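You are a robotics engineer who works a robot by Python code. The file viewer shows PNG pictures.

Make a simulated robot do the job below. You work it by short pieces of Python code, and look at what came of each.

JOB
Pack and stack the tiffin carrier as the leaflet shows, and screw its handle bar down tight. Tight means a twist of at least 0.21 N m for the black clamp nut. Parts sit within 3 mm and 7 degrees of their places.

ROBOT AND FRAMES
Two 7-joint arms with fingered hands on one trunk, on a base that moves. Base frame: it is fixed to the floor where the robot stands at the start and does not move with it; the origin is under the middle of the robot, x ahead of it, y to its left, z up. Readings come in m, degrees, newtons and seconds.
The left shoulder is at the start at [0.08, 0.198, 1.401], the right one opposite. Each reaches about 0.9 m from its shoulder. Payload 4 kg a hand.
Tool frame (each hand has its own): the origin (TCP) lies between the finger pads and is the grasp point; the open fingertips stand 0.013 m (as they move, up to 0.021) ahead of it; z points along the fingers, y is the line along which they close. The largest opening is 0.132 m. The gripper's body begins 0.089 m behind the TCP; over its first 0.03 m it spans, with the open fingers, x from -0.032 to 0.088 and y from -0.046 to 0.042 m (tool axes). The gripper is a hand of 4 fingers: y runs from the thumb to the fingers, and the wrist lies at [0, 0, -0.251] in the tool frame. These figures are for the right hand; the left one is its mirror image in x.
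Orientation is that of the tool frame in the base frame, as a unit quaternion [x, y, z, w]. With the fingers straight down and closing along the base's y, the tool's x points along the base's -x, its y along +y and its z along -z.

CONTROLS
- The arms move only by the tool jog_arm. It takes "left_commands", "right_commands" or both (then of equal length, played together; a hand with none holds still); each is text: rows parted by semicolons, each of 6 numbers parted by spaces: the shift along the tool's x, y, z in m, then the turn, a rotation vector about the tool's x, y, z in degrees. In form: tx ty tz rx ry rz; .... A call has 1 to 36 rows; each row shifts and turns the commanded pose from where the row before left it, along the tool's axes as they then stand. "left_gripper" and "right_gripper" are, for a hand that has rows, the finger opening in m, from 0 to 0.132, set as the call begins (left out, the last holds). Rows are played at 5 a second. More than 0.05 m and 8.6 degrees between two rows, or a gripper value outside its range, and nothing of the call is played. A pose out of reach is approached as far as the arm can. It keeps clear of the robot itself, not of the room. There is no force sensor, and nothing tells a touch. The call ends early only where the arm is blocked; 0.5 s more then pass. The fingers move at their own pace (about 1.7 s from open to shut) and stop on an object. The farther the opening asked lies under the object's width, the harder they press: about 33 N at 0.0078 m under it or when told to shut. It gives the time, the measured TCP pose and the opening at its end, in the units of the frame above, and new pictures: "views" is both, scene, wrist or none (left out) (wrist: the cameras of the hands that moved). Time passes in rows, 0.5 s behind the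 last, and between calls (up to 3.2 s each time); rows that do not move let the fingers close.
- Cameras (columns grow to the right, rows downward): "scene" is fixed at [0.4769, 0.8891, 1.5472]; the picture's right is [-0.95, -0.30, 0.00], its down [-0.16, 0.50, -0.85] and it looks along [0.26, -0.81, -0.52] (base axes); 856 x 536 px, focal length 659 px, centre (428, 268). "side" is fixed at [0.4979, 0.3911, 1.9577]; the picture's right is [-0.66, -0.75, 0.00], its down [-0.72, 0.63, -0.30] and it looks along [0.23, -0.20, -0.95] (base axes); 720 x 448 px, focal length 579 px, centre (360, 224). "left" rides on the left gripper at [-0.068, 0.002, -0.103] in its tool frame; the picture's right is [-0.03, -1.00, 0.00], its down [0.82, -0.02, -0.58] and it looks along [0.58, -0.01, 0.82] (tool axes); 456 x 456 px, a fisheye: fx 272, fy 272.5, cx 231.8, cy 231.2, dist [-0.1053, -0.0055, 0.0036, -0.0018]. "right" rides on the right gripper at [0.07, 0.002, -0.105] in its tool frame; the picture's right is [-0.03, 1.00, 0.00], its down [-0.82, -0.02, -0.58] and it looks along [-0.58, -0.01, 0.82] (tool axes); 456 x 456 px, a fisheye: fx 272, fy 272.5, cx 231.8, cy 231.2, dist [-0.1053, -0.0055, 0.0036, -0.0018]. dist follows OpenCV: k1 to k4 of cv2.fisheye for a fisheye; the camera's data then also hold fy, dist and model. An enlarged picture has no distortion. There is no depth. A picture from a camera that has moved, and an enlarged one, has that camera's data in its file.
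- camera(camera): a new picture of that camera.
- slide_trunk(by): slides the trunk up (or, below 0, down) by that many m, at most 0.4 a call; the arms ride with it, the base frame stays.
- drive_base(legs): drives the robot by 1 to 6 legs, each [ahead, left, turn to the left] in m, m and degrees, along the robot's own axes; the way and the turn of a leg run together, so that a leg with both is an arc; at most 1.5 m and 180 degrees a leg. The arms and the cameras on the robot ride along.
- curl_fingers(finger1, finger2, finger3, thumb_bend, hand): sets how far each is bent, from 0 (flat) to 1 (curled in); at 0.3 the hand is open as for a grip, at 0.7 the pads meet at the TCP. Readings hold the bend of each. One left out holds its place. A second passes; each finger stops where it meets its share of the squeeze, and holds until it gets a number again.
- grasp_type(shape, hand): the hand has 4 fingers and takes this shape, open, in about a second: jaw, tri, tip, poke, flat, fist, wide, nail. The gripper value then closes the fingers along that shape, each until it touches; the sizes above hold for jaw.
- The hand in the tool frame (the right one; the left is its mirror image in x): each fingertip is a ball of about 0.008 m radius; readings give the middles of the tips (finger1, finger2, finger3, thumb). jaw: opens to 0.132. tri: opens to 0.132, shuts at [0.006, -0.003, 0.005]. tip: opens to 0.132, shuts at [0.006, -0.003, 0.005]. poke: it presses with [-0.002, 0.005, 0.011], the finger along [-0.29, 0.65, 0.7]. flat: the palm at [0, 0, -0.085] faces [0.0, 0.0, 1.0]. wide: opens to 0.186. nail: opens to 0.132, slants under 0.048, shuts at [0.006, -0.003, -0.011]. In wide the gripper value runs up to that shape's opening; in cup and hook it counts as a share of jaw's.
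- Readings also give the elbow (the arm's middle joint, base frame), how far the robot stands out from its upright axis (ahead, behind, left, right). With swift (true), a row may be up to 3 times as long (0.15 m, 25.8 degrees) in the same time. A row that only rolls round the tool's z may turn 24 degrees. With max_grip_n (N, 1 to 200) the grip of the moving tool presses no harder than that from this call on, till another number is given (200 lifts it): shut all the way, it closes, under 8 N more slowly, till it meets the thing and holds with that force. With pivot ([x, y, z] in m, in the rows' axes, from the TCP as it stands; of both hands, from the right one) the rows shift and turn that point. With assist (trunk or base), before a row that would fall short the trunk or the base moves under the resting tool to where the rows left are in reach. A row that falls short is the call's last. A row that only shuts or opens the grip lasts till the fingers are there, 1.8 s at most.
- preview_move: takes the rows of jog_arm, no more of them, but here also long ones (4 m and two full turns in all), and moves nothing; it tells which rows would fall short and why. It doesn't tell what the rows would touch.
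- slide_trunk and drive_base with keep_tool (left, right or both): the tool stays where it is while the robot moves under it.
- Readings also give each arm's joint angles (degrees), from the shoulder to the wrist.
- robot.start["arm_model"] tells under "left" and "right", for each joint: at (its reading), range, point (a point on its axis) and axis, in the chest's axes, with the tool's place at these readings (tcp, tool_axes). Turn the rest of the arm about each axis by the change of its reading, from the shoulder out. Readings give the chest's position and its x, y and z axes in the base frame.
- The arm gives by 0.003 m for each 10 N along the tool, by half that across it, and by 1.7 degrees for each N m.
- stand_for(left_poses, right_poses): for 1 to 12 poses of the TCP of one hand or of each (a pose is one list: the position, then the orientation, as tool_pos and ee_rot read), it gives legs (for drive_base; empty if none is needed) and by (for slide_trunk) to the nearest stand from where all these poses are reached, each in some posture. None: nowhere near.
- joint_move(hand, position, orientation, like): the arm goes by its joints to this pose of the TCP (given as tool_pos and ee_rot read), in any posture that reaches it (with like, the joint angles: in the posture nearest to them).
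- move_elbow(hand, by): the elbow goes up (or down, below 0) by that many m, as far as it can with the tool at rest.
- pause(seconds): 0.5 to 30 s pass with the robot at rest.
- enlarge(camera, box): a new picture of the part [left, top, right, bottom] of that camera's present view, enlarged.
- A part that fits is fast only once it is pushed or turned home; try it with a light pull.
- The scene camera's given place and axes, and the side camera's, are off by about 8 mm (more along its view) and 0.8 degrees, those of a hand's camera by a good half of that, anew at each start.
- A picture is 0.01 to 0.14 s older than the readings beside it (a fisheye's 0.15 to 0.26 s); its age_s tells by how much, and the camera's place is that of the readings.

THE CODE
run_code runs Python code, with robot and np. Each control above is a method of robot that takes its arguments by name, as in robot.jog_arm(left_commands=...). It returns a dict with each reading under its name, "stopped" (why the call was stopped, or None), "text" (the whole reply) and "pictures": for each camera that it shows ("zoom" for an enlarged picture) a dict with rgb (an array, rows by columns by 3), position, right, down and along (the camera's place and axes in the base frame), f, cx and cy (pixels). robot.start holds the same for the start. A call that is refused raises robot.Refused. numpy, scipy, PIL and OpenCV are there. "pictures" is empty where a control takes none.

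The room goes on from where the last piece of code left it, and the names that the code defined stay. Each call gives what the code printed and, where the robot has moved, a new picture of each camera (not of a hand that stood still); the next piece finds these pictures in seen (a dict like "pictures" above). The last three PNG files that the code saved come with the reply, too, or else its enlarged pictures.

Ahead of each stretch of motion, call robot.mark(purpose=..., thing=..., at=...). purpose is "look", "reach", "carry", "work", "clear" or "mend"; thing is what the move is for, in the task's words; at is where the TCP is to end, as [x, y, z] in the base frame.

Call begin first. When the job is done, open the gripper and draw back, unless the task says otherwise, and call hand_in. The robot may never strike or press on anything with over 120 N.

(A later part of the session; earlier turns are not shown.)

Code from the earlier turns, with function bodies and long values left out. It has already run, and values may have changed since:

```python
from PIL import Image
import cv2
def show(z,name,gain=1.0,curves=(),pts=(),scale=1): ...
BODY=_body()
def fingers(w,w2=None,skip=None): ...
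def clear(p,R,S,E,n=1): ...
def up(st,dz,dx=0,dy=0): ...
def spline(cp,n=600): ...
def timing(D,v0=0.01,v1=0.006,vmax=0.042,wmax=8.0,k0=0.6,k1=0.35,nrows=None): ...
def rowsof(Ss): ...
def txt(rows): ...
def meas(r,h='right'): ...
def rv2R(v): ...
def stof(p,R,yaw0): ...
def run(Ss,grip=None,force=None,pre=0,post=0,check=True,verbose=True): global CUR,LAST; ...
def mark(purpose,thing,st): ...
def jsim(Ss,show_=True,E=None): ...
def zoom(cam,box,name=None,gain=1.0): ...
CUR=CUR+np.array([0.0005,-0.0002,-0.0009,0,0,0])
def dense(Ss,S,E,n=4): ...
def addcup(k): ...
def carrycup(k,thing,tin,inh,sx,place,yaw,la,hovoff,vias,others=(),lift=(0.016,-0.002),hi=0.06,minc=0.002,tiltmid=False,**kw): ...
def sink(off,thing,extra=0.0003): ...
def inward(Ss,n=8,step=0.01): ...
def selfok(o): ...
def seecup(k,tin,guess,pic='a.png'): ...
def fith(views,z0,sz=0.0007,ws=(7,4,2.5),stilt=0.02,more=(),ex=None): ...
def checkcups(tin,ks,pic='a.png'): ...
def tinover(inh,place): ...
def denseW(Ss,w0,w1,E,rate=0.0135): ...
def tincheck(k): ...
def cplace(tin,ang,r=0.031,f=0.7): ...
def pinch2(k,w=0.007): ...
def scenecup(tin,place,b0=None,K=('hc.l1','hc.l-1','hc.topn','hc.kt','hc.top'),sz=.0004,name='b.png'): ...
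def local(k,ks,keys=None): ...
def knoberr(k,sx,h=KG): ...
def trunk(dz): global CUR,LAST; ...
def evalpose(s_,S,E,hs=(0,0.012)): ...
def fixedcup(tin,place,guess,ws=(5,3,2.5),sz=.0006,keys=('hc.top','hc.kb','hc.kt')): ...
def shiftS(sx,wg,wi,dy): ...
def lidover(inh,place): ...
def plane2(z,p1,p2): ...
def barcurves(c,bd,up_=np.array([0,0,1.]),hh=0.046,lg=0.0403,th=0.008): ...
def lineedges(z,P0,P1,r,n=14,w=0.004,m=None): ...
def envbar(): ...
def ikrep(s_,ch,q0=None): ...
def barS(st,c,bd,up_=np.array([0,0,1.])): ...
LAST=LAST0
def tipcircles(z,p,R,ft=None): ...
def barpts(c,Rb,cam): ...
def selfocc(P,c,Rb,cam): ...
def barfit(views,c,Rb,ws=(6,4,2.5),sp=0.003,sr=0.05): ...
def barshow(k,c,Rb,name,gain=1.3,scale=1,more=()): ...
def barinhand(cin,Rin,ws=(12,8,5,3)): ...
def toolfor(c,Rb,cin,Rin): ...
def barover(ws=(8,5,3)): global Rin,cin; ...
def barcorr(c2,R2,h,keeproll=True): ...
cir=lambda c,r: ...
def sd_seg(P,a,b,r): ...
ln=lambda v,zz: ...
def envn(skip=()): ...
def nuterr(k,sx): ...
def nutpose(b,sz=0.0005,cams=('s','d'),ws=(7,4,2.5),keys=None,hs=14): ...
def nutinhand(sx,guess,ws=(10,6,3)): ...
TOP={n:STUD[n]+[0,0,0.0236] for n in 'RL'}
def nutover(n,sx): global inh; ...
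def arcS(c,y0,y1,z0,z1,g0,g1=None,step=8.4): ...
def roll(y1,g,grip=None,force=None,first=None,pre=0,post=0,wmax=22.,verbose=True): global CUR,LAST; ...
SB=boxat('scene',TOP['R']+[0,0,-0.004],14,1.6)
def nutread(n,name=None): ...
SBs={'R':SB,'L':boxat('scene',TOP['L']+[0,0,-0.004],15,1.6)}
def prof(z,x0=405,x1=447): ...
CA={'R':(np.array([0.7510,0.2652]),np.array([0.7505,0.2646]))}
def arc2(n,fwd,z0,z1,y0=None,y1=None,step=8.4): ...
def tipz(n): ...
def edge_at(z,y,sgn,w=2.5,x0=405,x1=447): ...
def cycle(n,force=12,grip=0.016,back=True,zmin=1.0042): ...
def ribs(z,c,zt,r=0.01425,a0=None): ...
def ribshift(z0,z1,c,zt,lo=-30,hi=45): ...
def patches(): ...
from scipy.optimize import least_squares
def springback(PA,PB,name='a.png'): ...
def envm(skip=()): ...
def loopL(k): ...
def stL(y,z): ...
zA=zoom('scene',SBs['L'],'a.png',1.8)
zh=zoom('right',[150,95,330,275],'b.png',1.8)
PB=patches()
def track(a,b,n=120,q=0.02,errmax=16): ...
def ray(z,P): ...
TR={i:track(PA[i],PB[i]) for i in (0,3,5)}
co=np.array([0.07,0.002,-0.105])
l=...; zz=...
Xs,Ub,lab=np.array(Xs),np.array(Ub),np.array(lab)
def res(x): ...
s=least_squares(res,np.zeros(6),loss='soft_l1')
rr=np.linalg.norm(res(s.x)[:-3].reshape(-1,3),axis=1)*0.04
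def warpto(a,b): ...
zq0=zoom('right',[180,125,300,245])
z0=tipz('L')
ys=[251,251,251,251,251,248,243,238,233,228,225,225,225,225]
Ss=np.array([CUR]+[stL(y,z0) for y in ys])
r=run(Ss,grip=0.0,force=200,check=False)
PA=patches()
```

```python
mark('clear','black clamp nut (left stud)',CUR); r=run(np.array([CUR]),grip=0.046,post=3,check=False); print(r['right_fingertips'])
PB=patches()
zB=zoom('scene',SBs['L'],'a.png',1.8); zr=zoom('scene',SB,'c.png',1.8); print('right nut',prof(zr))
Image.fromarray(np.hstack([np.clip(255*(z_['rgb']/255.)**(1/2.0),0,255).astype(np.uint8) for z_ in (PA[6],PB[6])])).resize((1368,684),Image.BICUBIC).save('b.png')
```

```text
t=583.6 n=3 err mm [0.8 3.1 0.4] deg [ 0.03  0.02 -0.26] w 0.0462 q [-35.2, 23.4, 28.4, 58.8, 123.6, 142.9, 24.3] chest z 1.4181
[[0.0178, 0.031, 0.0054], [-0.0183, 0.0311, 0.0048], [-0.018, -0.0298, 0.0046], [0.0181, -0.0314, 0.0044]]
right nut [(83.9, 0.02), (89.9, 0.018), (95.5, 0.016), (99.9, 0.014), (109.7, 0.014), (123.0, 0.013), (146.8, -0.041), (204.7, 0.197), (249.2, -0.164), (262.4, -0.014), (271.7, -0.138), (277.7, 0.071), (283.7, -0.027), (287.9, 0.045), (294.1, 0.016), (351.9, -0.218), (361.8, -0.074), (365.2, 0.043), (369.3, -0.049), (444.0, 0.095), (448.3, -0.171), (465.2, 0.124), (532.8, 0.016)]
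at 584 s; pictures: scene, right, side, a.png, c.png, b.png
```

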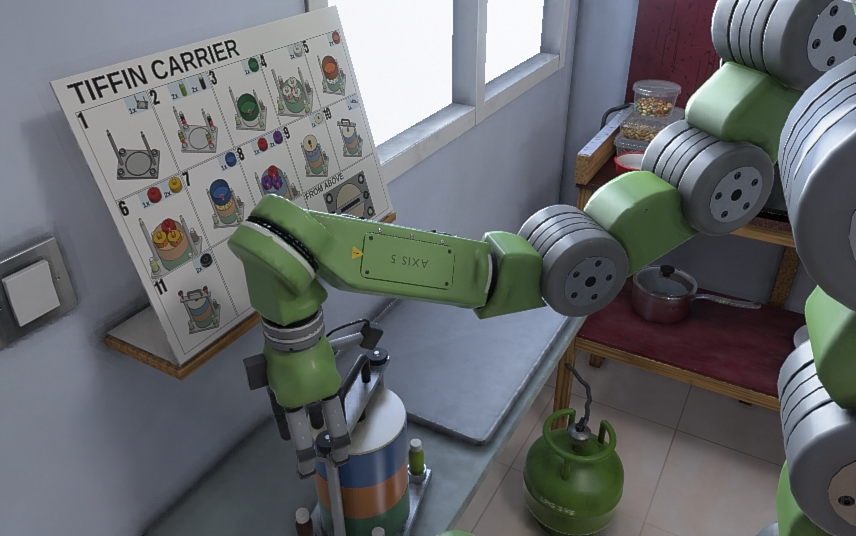

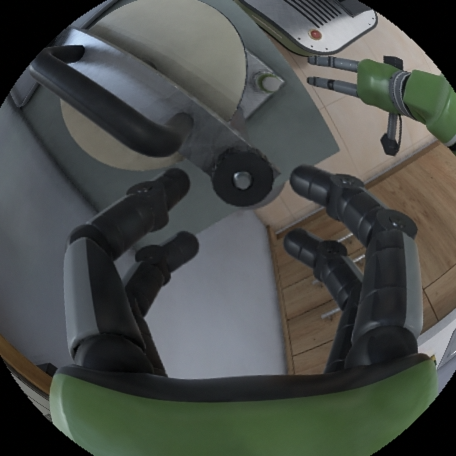

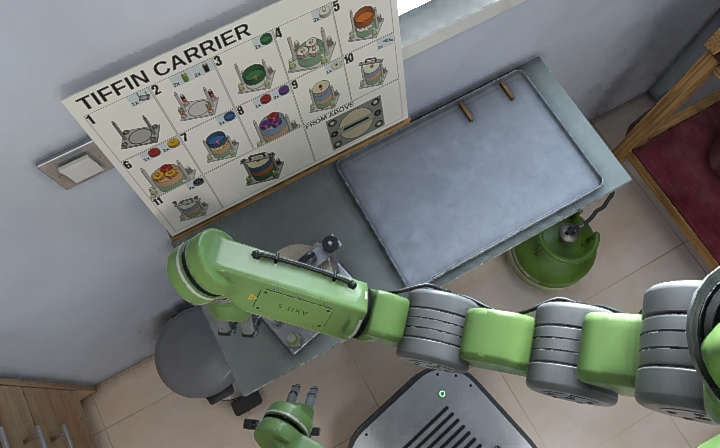

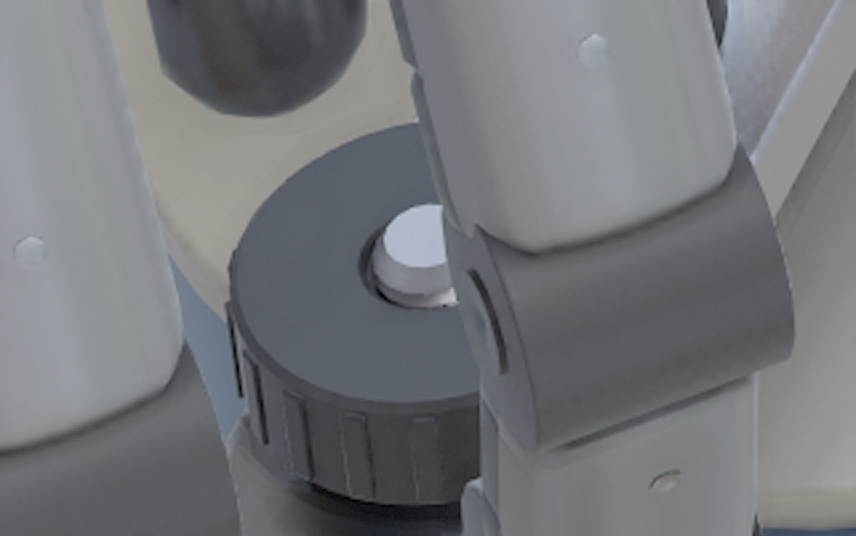

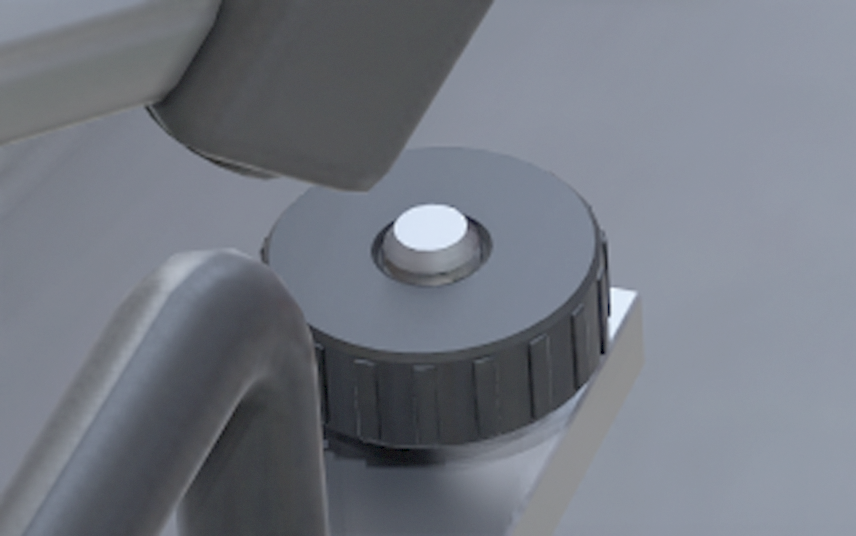

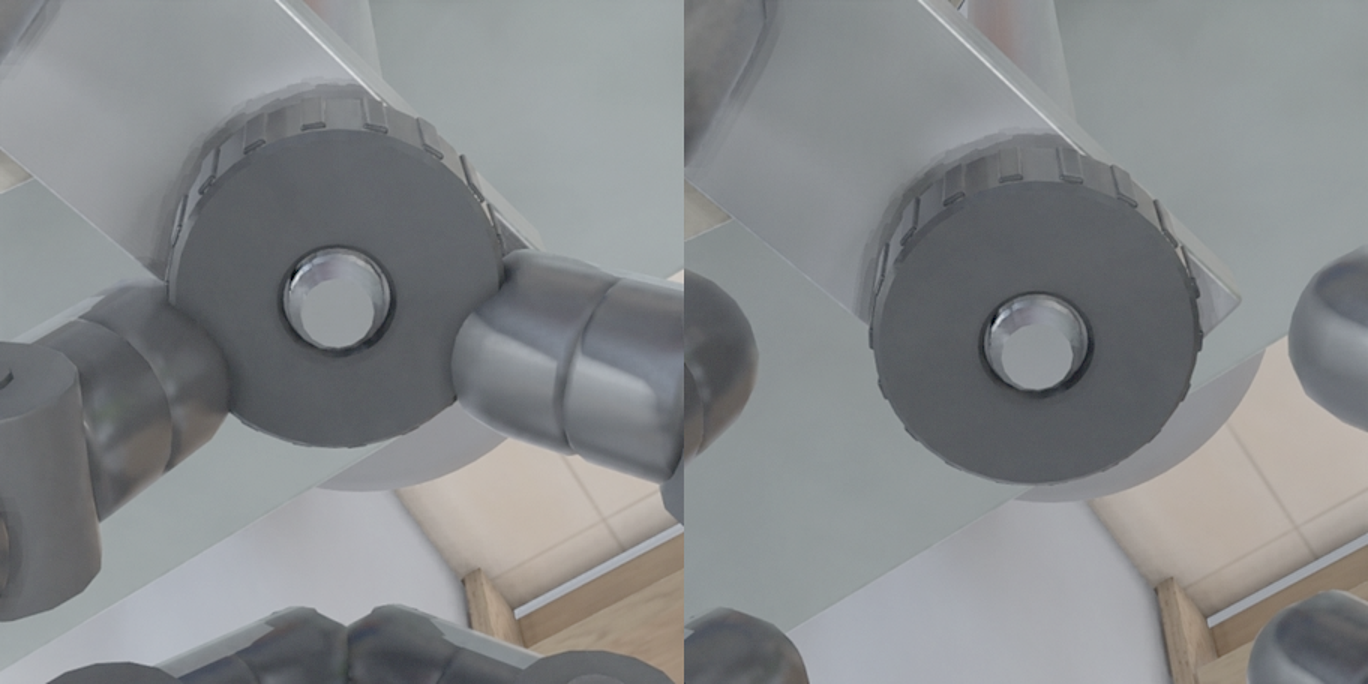

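```python
Xs=[];Ub=[];lab=[]; ims=[]
for i in (0,2,3):
    a,b=track(PA[i],PB[i],errmax=20); ua,ub=ray(PA[i],a),ray(PB[i],b); tp,tR=PA[i]['tool']; o=tp+tR@co; d=ua@tR.T; im=np.clip(255*(PA[i]['rgb']/255.)**(1/1.6),0,255).astype(np.uint8)
    for k in range(len(a)):
        x,y=a[k]; px=cv2.GaussianBlur(PA[i]['rgb'],(0,0),5)[int(y),int(x)].astype(int)
        if px[1]>px[0]+4 or px.max()<45: continue
        t=min((0.1-o[2])/d[k,2],1.5) if d[k,2]<0 else 1.5
        Xs.append(co+ua[k]*t); Ub.append(ub[k]); lab.append(i); cv2.line(im,(int(x),int(y)),(int(x+5*(b[k,0]-x)),int(y+5*(b[k,1]-y))),(255,0,0),1); cv2.circle(im,(int(x),int(y)),2,(255,255,0),-1)
    ims.append(im)
Image.fromarray(np.hstack(ims)).save('a.png'); Xs,Ub,lab=np.array(Xs),np.array(Ub),np.array(lab)
def res(x):
    Y=(Xs-x[3:]*1e-3)@rv2R(np.radians(x[:3]))-co; Y/=np.linalg.norm(Y,axis=1)[:,None]; return np.r_[np.degrees(Y-Ub).ravel()/0.04,(x[3:]-[3.2,0,0.6])/0.5]
s=least_squares(res,np.r_[0,0,0,3.2,0,.6],loss='soft_l1'); rr=np.linalg.norm(res(s.x)[:-3].reshape(-1,3),axis=1)*0.04
print(s.x.round(2),{int(l):(int((lab==l).sum()),round(float(np.median(rr[lab==l])),3)) for l in set(lab)})
E=envm(skip=('nut1',)); E['nutL']=lambda P:np.maximum(np.hypot(P[...,0]-TOP['L'][0],P[...,1]-TOP['L'][1])-0.0145,np.maximum(P[...,2]-1.0065,0.993-P[...,2]))
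print(CUR)
for end in ([0.66,0.43,1.10,240,0,0],[0.68,0.40,1.13,240,0,0],[0.66,0.30,1.13,255,0,0],[0.66,0.15,1.13,265,0,0]):
    end=np.array(end,float); cp=[CUR,up(CUR,0.03,0,0.003),np.r_[0.735,0.435,1.09,230,0,0],end]
    Ss=timing(spline(cp),v0=0.007,k0=0.45,k1=.3,vmax=0.036); dense(Ss,np.vstack([BODY,fingers(0.046)]),E); o=jsim(Ss); print(selfok(o))
```

```text
[ 0.06  0.4   0.31  5.45 -0.55  1.25] {0: (74, 0.075), 2: (48, 0.052), 3: (5, 0.016)}
[  0.7617   0.4306   1.0078 225.       0.       0.    ]
5flat 8nutL 9nutL 12hand 25hand 100ledg 120ledg 134ledg 145ledg 153ledg
q end [-43.  -7.  81.  43. 107. 163.  -0.] max J5,J6 124.0 163.0 J7 -0.0 24.0 err 0.2 side 200.0 forearm 131 leaflet
True
5flat 8nutL 9nutL 13hand 77ledg 97ledg 112ledg 123ledg 132ledg 138ledg
q end [-38.  -8.  92.  34. 107. 163.  -5.] max J5,J6 124.0 163.0 J7 -5.0 24.0 err 0.2 side 199.0 forearm 131 leaflet
True
5flat 8nutL 10nutL 13hand 78ledg 94ledg 108ledg 119ledg 127ledg 133ledg 138ledg 141ledg
q end [-28. -33.  95.  54. 103. 164. -34.] max J5,J6 124.0 164.0 J7 -34.0 24.0 err 53.9 side 200.0 forearm 131 leaflet
True
5flat 8nutL 9nutL 13hand 22hand 82ledg 88ledg 92ledg 97ledg 101ledg 105ledg 109ledg 110ledg 111ledg 112ledg 112ledg
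q end [ -3. -48.  95.  69. 103. 164. -69.] max J5,J6 124.0 164.0 J7 -69.0 24.0 err 69.0 side 200.0 forearm 131 leaflet
True
at 584 s; pictures: a.png
```

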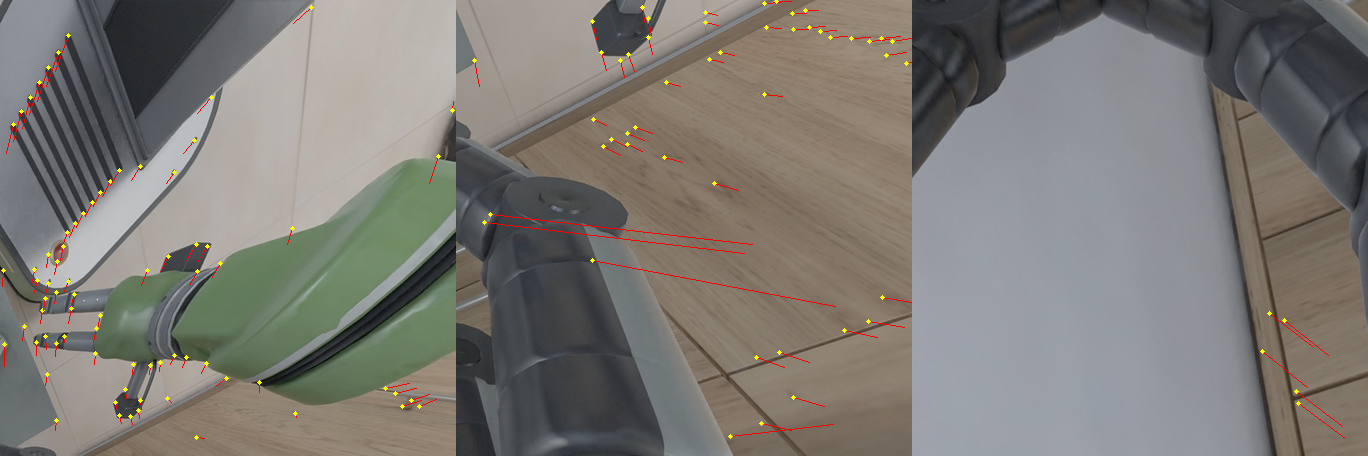

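```python
end=np.array([0.675,0.43,1.105,235,0,0],float); cp=[CUR,up(CUR,0.035,0,0.003),np.r_[0.735,0.435,1.085,229,0,0],end]
Ss=timing(spline(cp),v0=0.008,k0=0.5,k1=.3,vmax=0.036)
for w in (0.046,0.07,0.1,0.132): dense(Ss,np.vstack([BODY,fingers(w)]),E)
o=jsim(Ss); print(selfok(o)); print(robot.preview_move(right_commands=txt(rowsof(Ss)))['text'][:300])
```

```text
5flat 8nutL 11hand 17hand 87ledg 106ledg 121ledg 132ledg 141ledg
12flat 16hand 14hand 17hand 83ledg 101ledg 116ledg 127ledg 135ledg
21flat 26flat 22hand 22hand 77ledg 94ledg 108ledg 119ledg 127ledg
27lidk 32hand 33hand 31hand 70ledg 86ledg 99ledg 110ledg 117ledg
q end [-41.  -3.  79.  41. 107. 163.   3.] max J5,J6 124.0 163.0 J7 3.0 24.0 err 0.2 side 200.0 forearm 131 leaflet
True
every row is in reach
right fingertips at the last pose, as now bent (base frame): [[0.64, 0.435, 1.1], [0.66, 0.465, 1.1], [0.71, 0.429, 1.101], [0.691, 0.399, 1.1]]
at 584 s; pictures: scene, side
```

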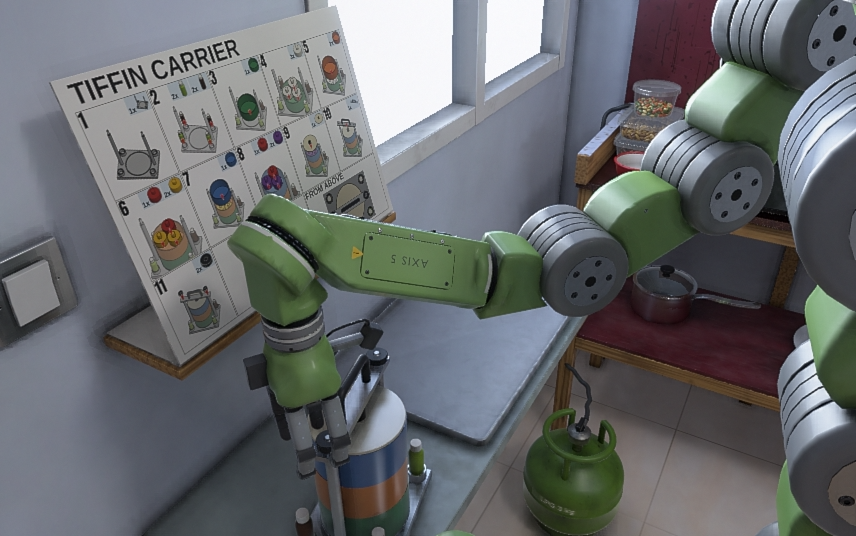

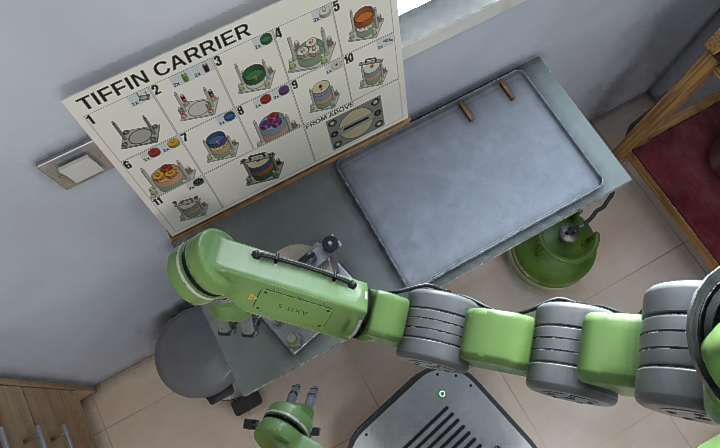

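```python
mark('clear','tiffin carrier',end); r=run(Ss,grip=0.132)
C=np.array([0.75,0.341,0.89])
z=zoom('scene',[270,335,470,535],'a.png',1.5); z=zoom('side',[225,215,395,375],'b.png',1.5); z=zoom('scene',[45,0,400,380],'c.png',1.2)
```

```text
t=585.8 n=9 err mm [0.9 2.8 0.9] deg [-0.23  0.15 -0.21] w 0.132 q [-41.5, -4.3, 85.0, 34.9, 114.3, 154.5, 11.2] chest z 1.4168
at 586 s; pictures: scene, right, side, a.png, b.png, c.png
```

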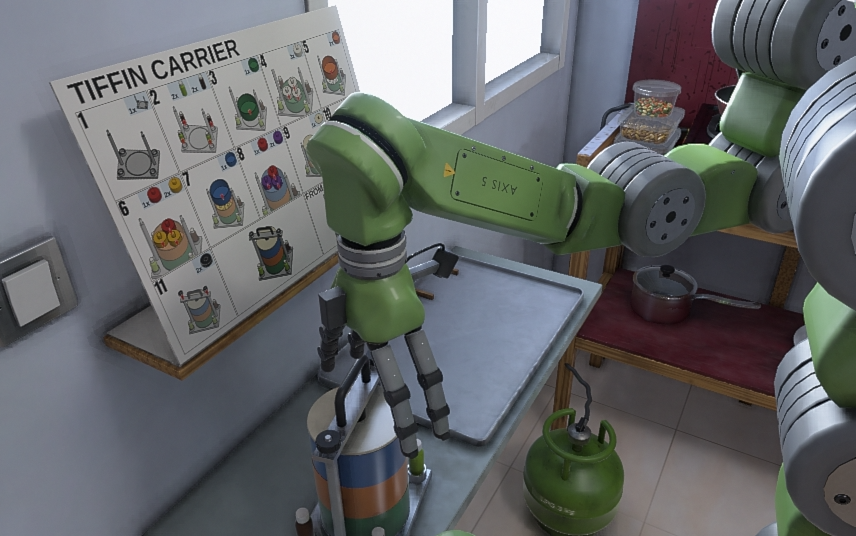

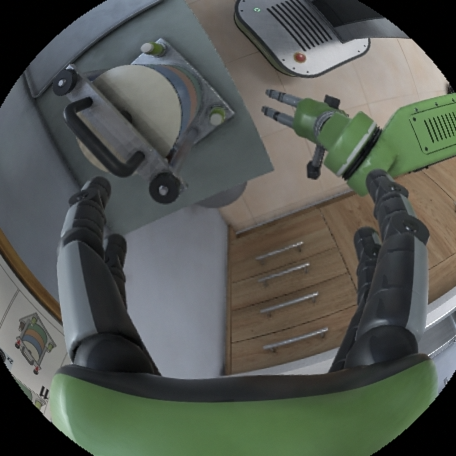

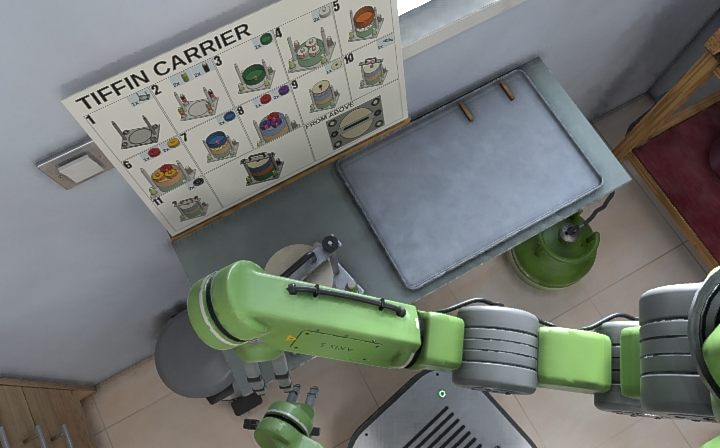

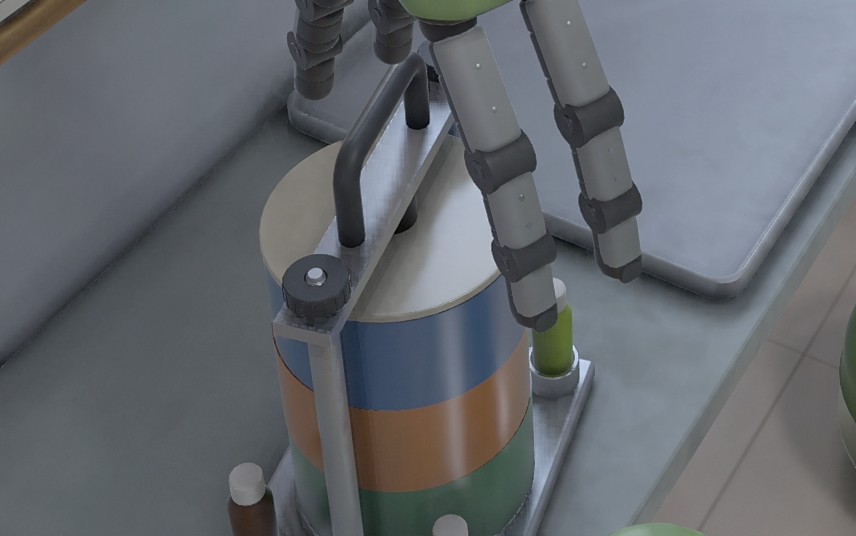

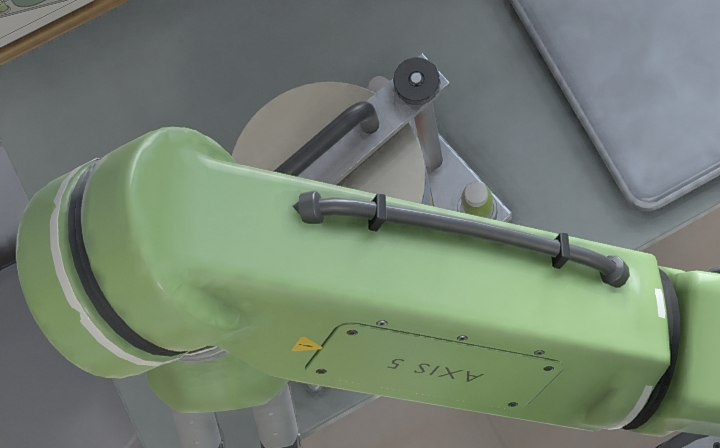

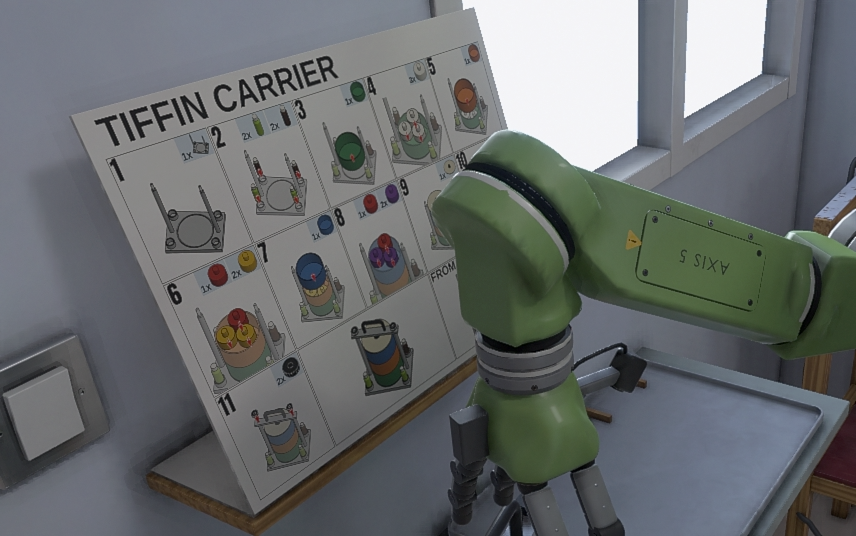

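```python
zC=zoom('scene',SBs['L'],'a.png',1.8); print('left nut',prof(zC,411,441)); print('before the two tightening twists',prof(zA,400,430))
z=zoom('right',[40,25,245,230],None); show(z,'b.png',1.7,scale=2)
z=zoom('scene',[280,425,456,535],'c.png',1.6)
print(round(clear(*meas(LAST),np.vstack([BODY,fingers(0.132)]),{k:E[k] for k in('handle','flat','nutL','nutR','lidk')})[0],3))
```

```text
left nut [(114.8, 0.012), (120.4, -0.18), (204.4, 0.241), (266.3, -0.099), (292.7, -0.084), (298.6, 0.043), (306.4, -0.13), (311.5, -0.012), (316.4, 0.013), (400.2, -0.051), (412.9, -0.107), (417.6, 0.031), (499.8, 0.03), (504.2, -0.288), (524.6, 0.121), (533.0, -0.083)]
before the two tightening twists [(119.9, -0.186), (197.7, -0.014), (203.4, 0.214), (265.8, -0.091), (292.4, -0.084), (297.6, 0.028), (305.8, -0.11), (310.0, 0.026), (399.6, -0.087), (412.7, -0.074), (499.3, 0.025), (504.0, -0.359), (508.0, 0.038), (519.8, 0.12), (532.4, 0.041)]
0.056
at 586 s; pictures: a.png, b.png, c.png
```

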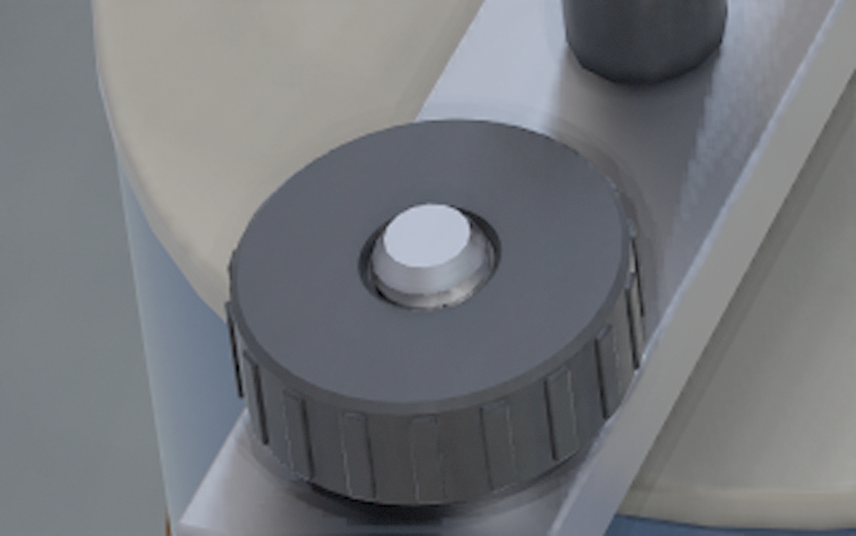

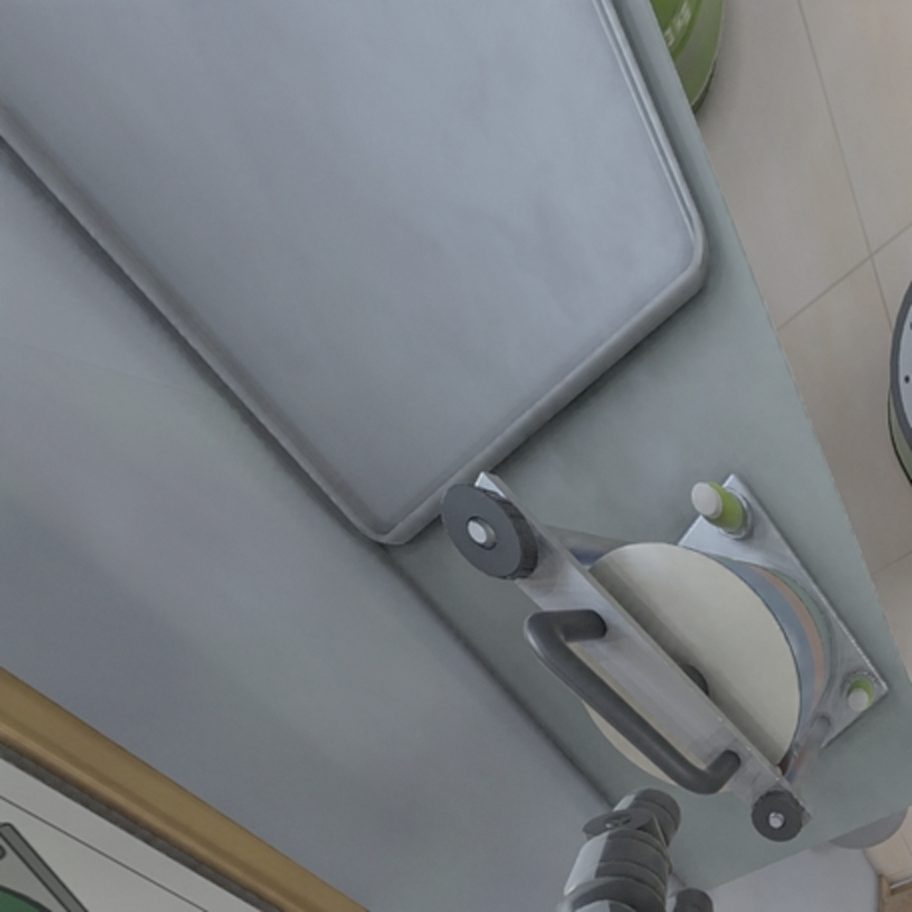

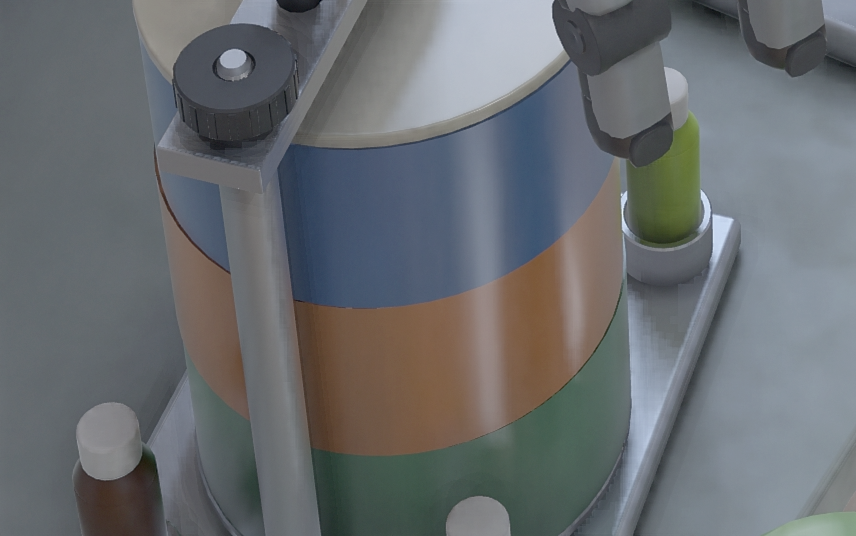

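Request:
hand_in()

```text
Handed in.
```

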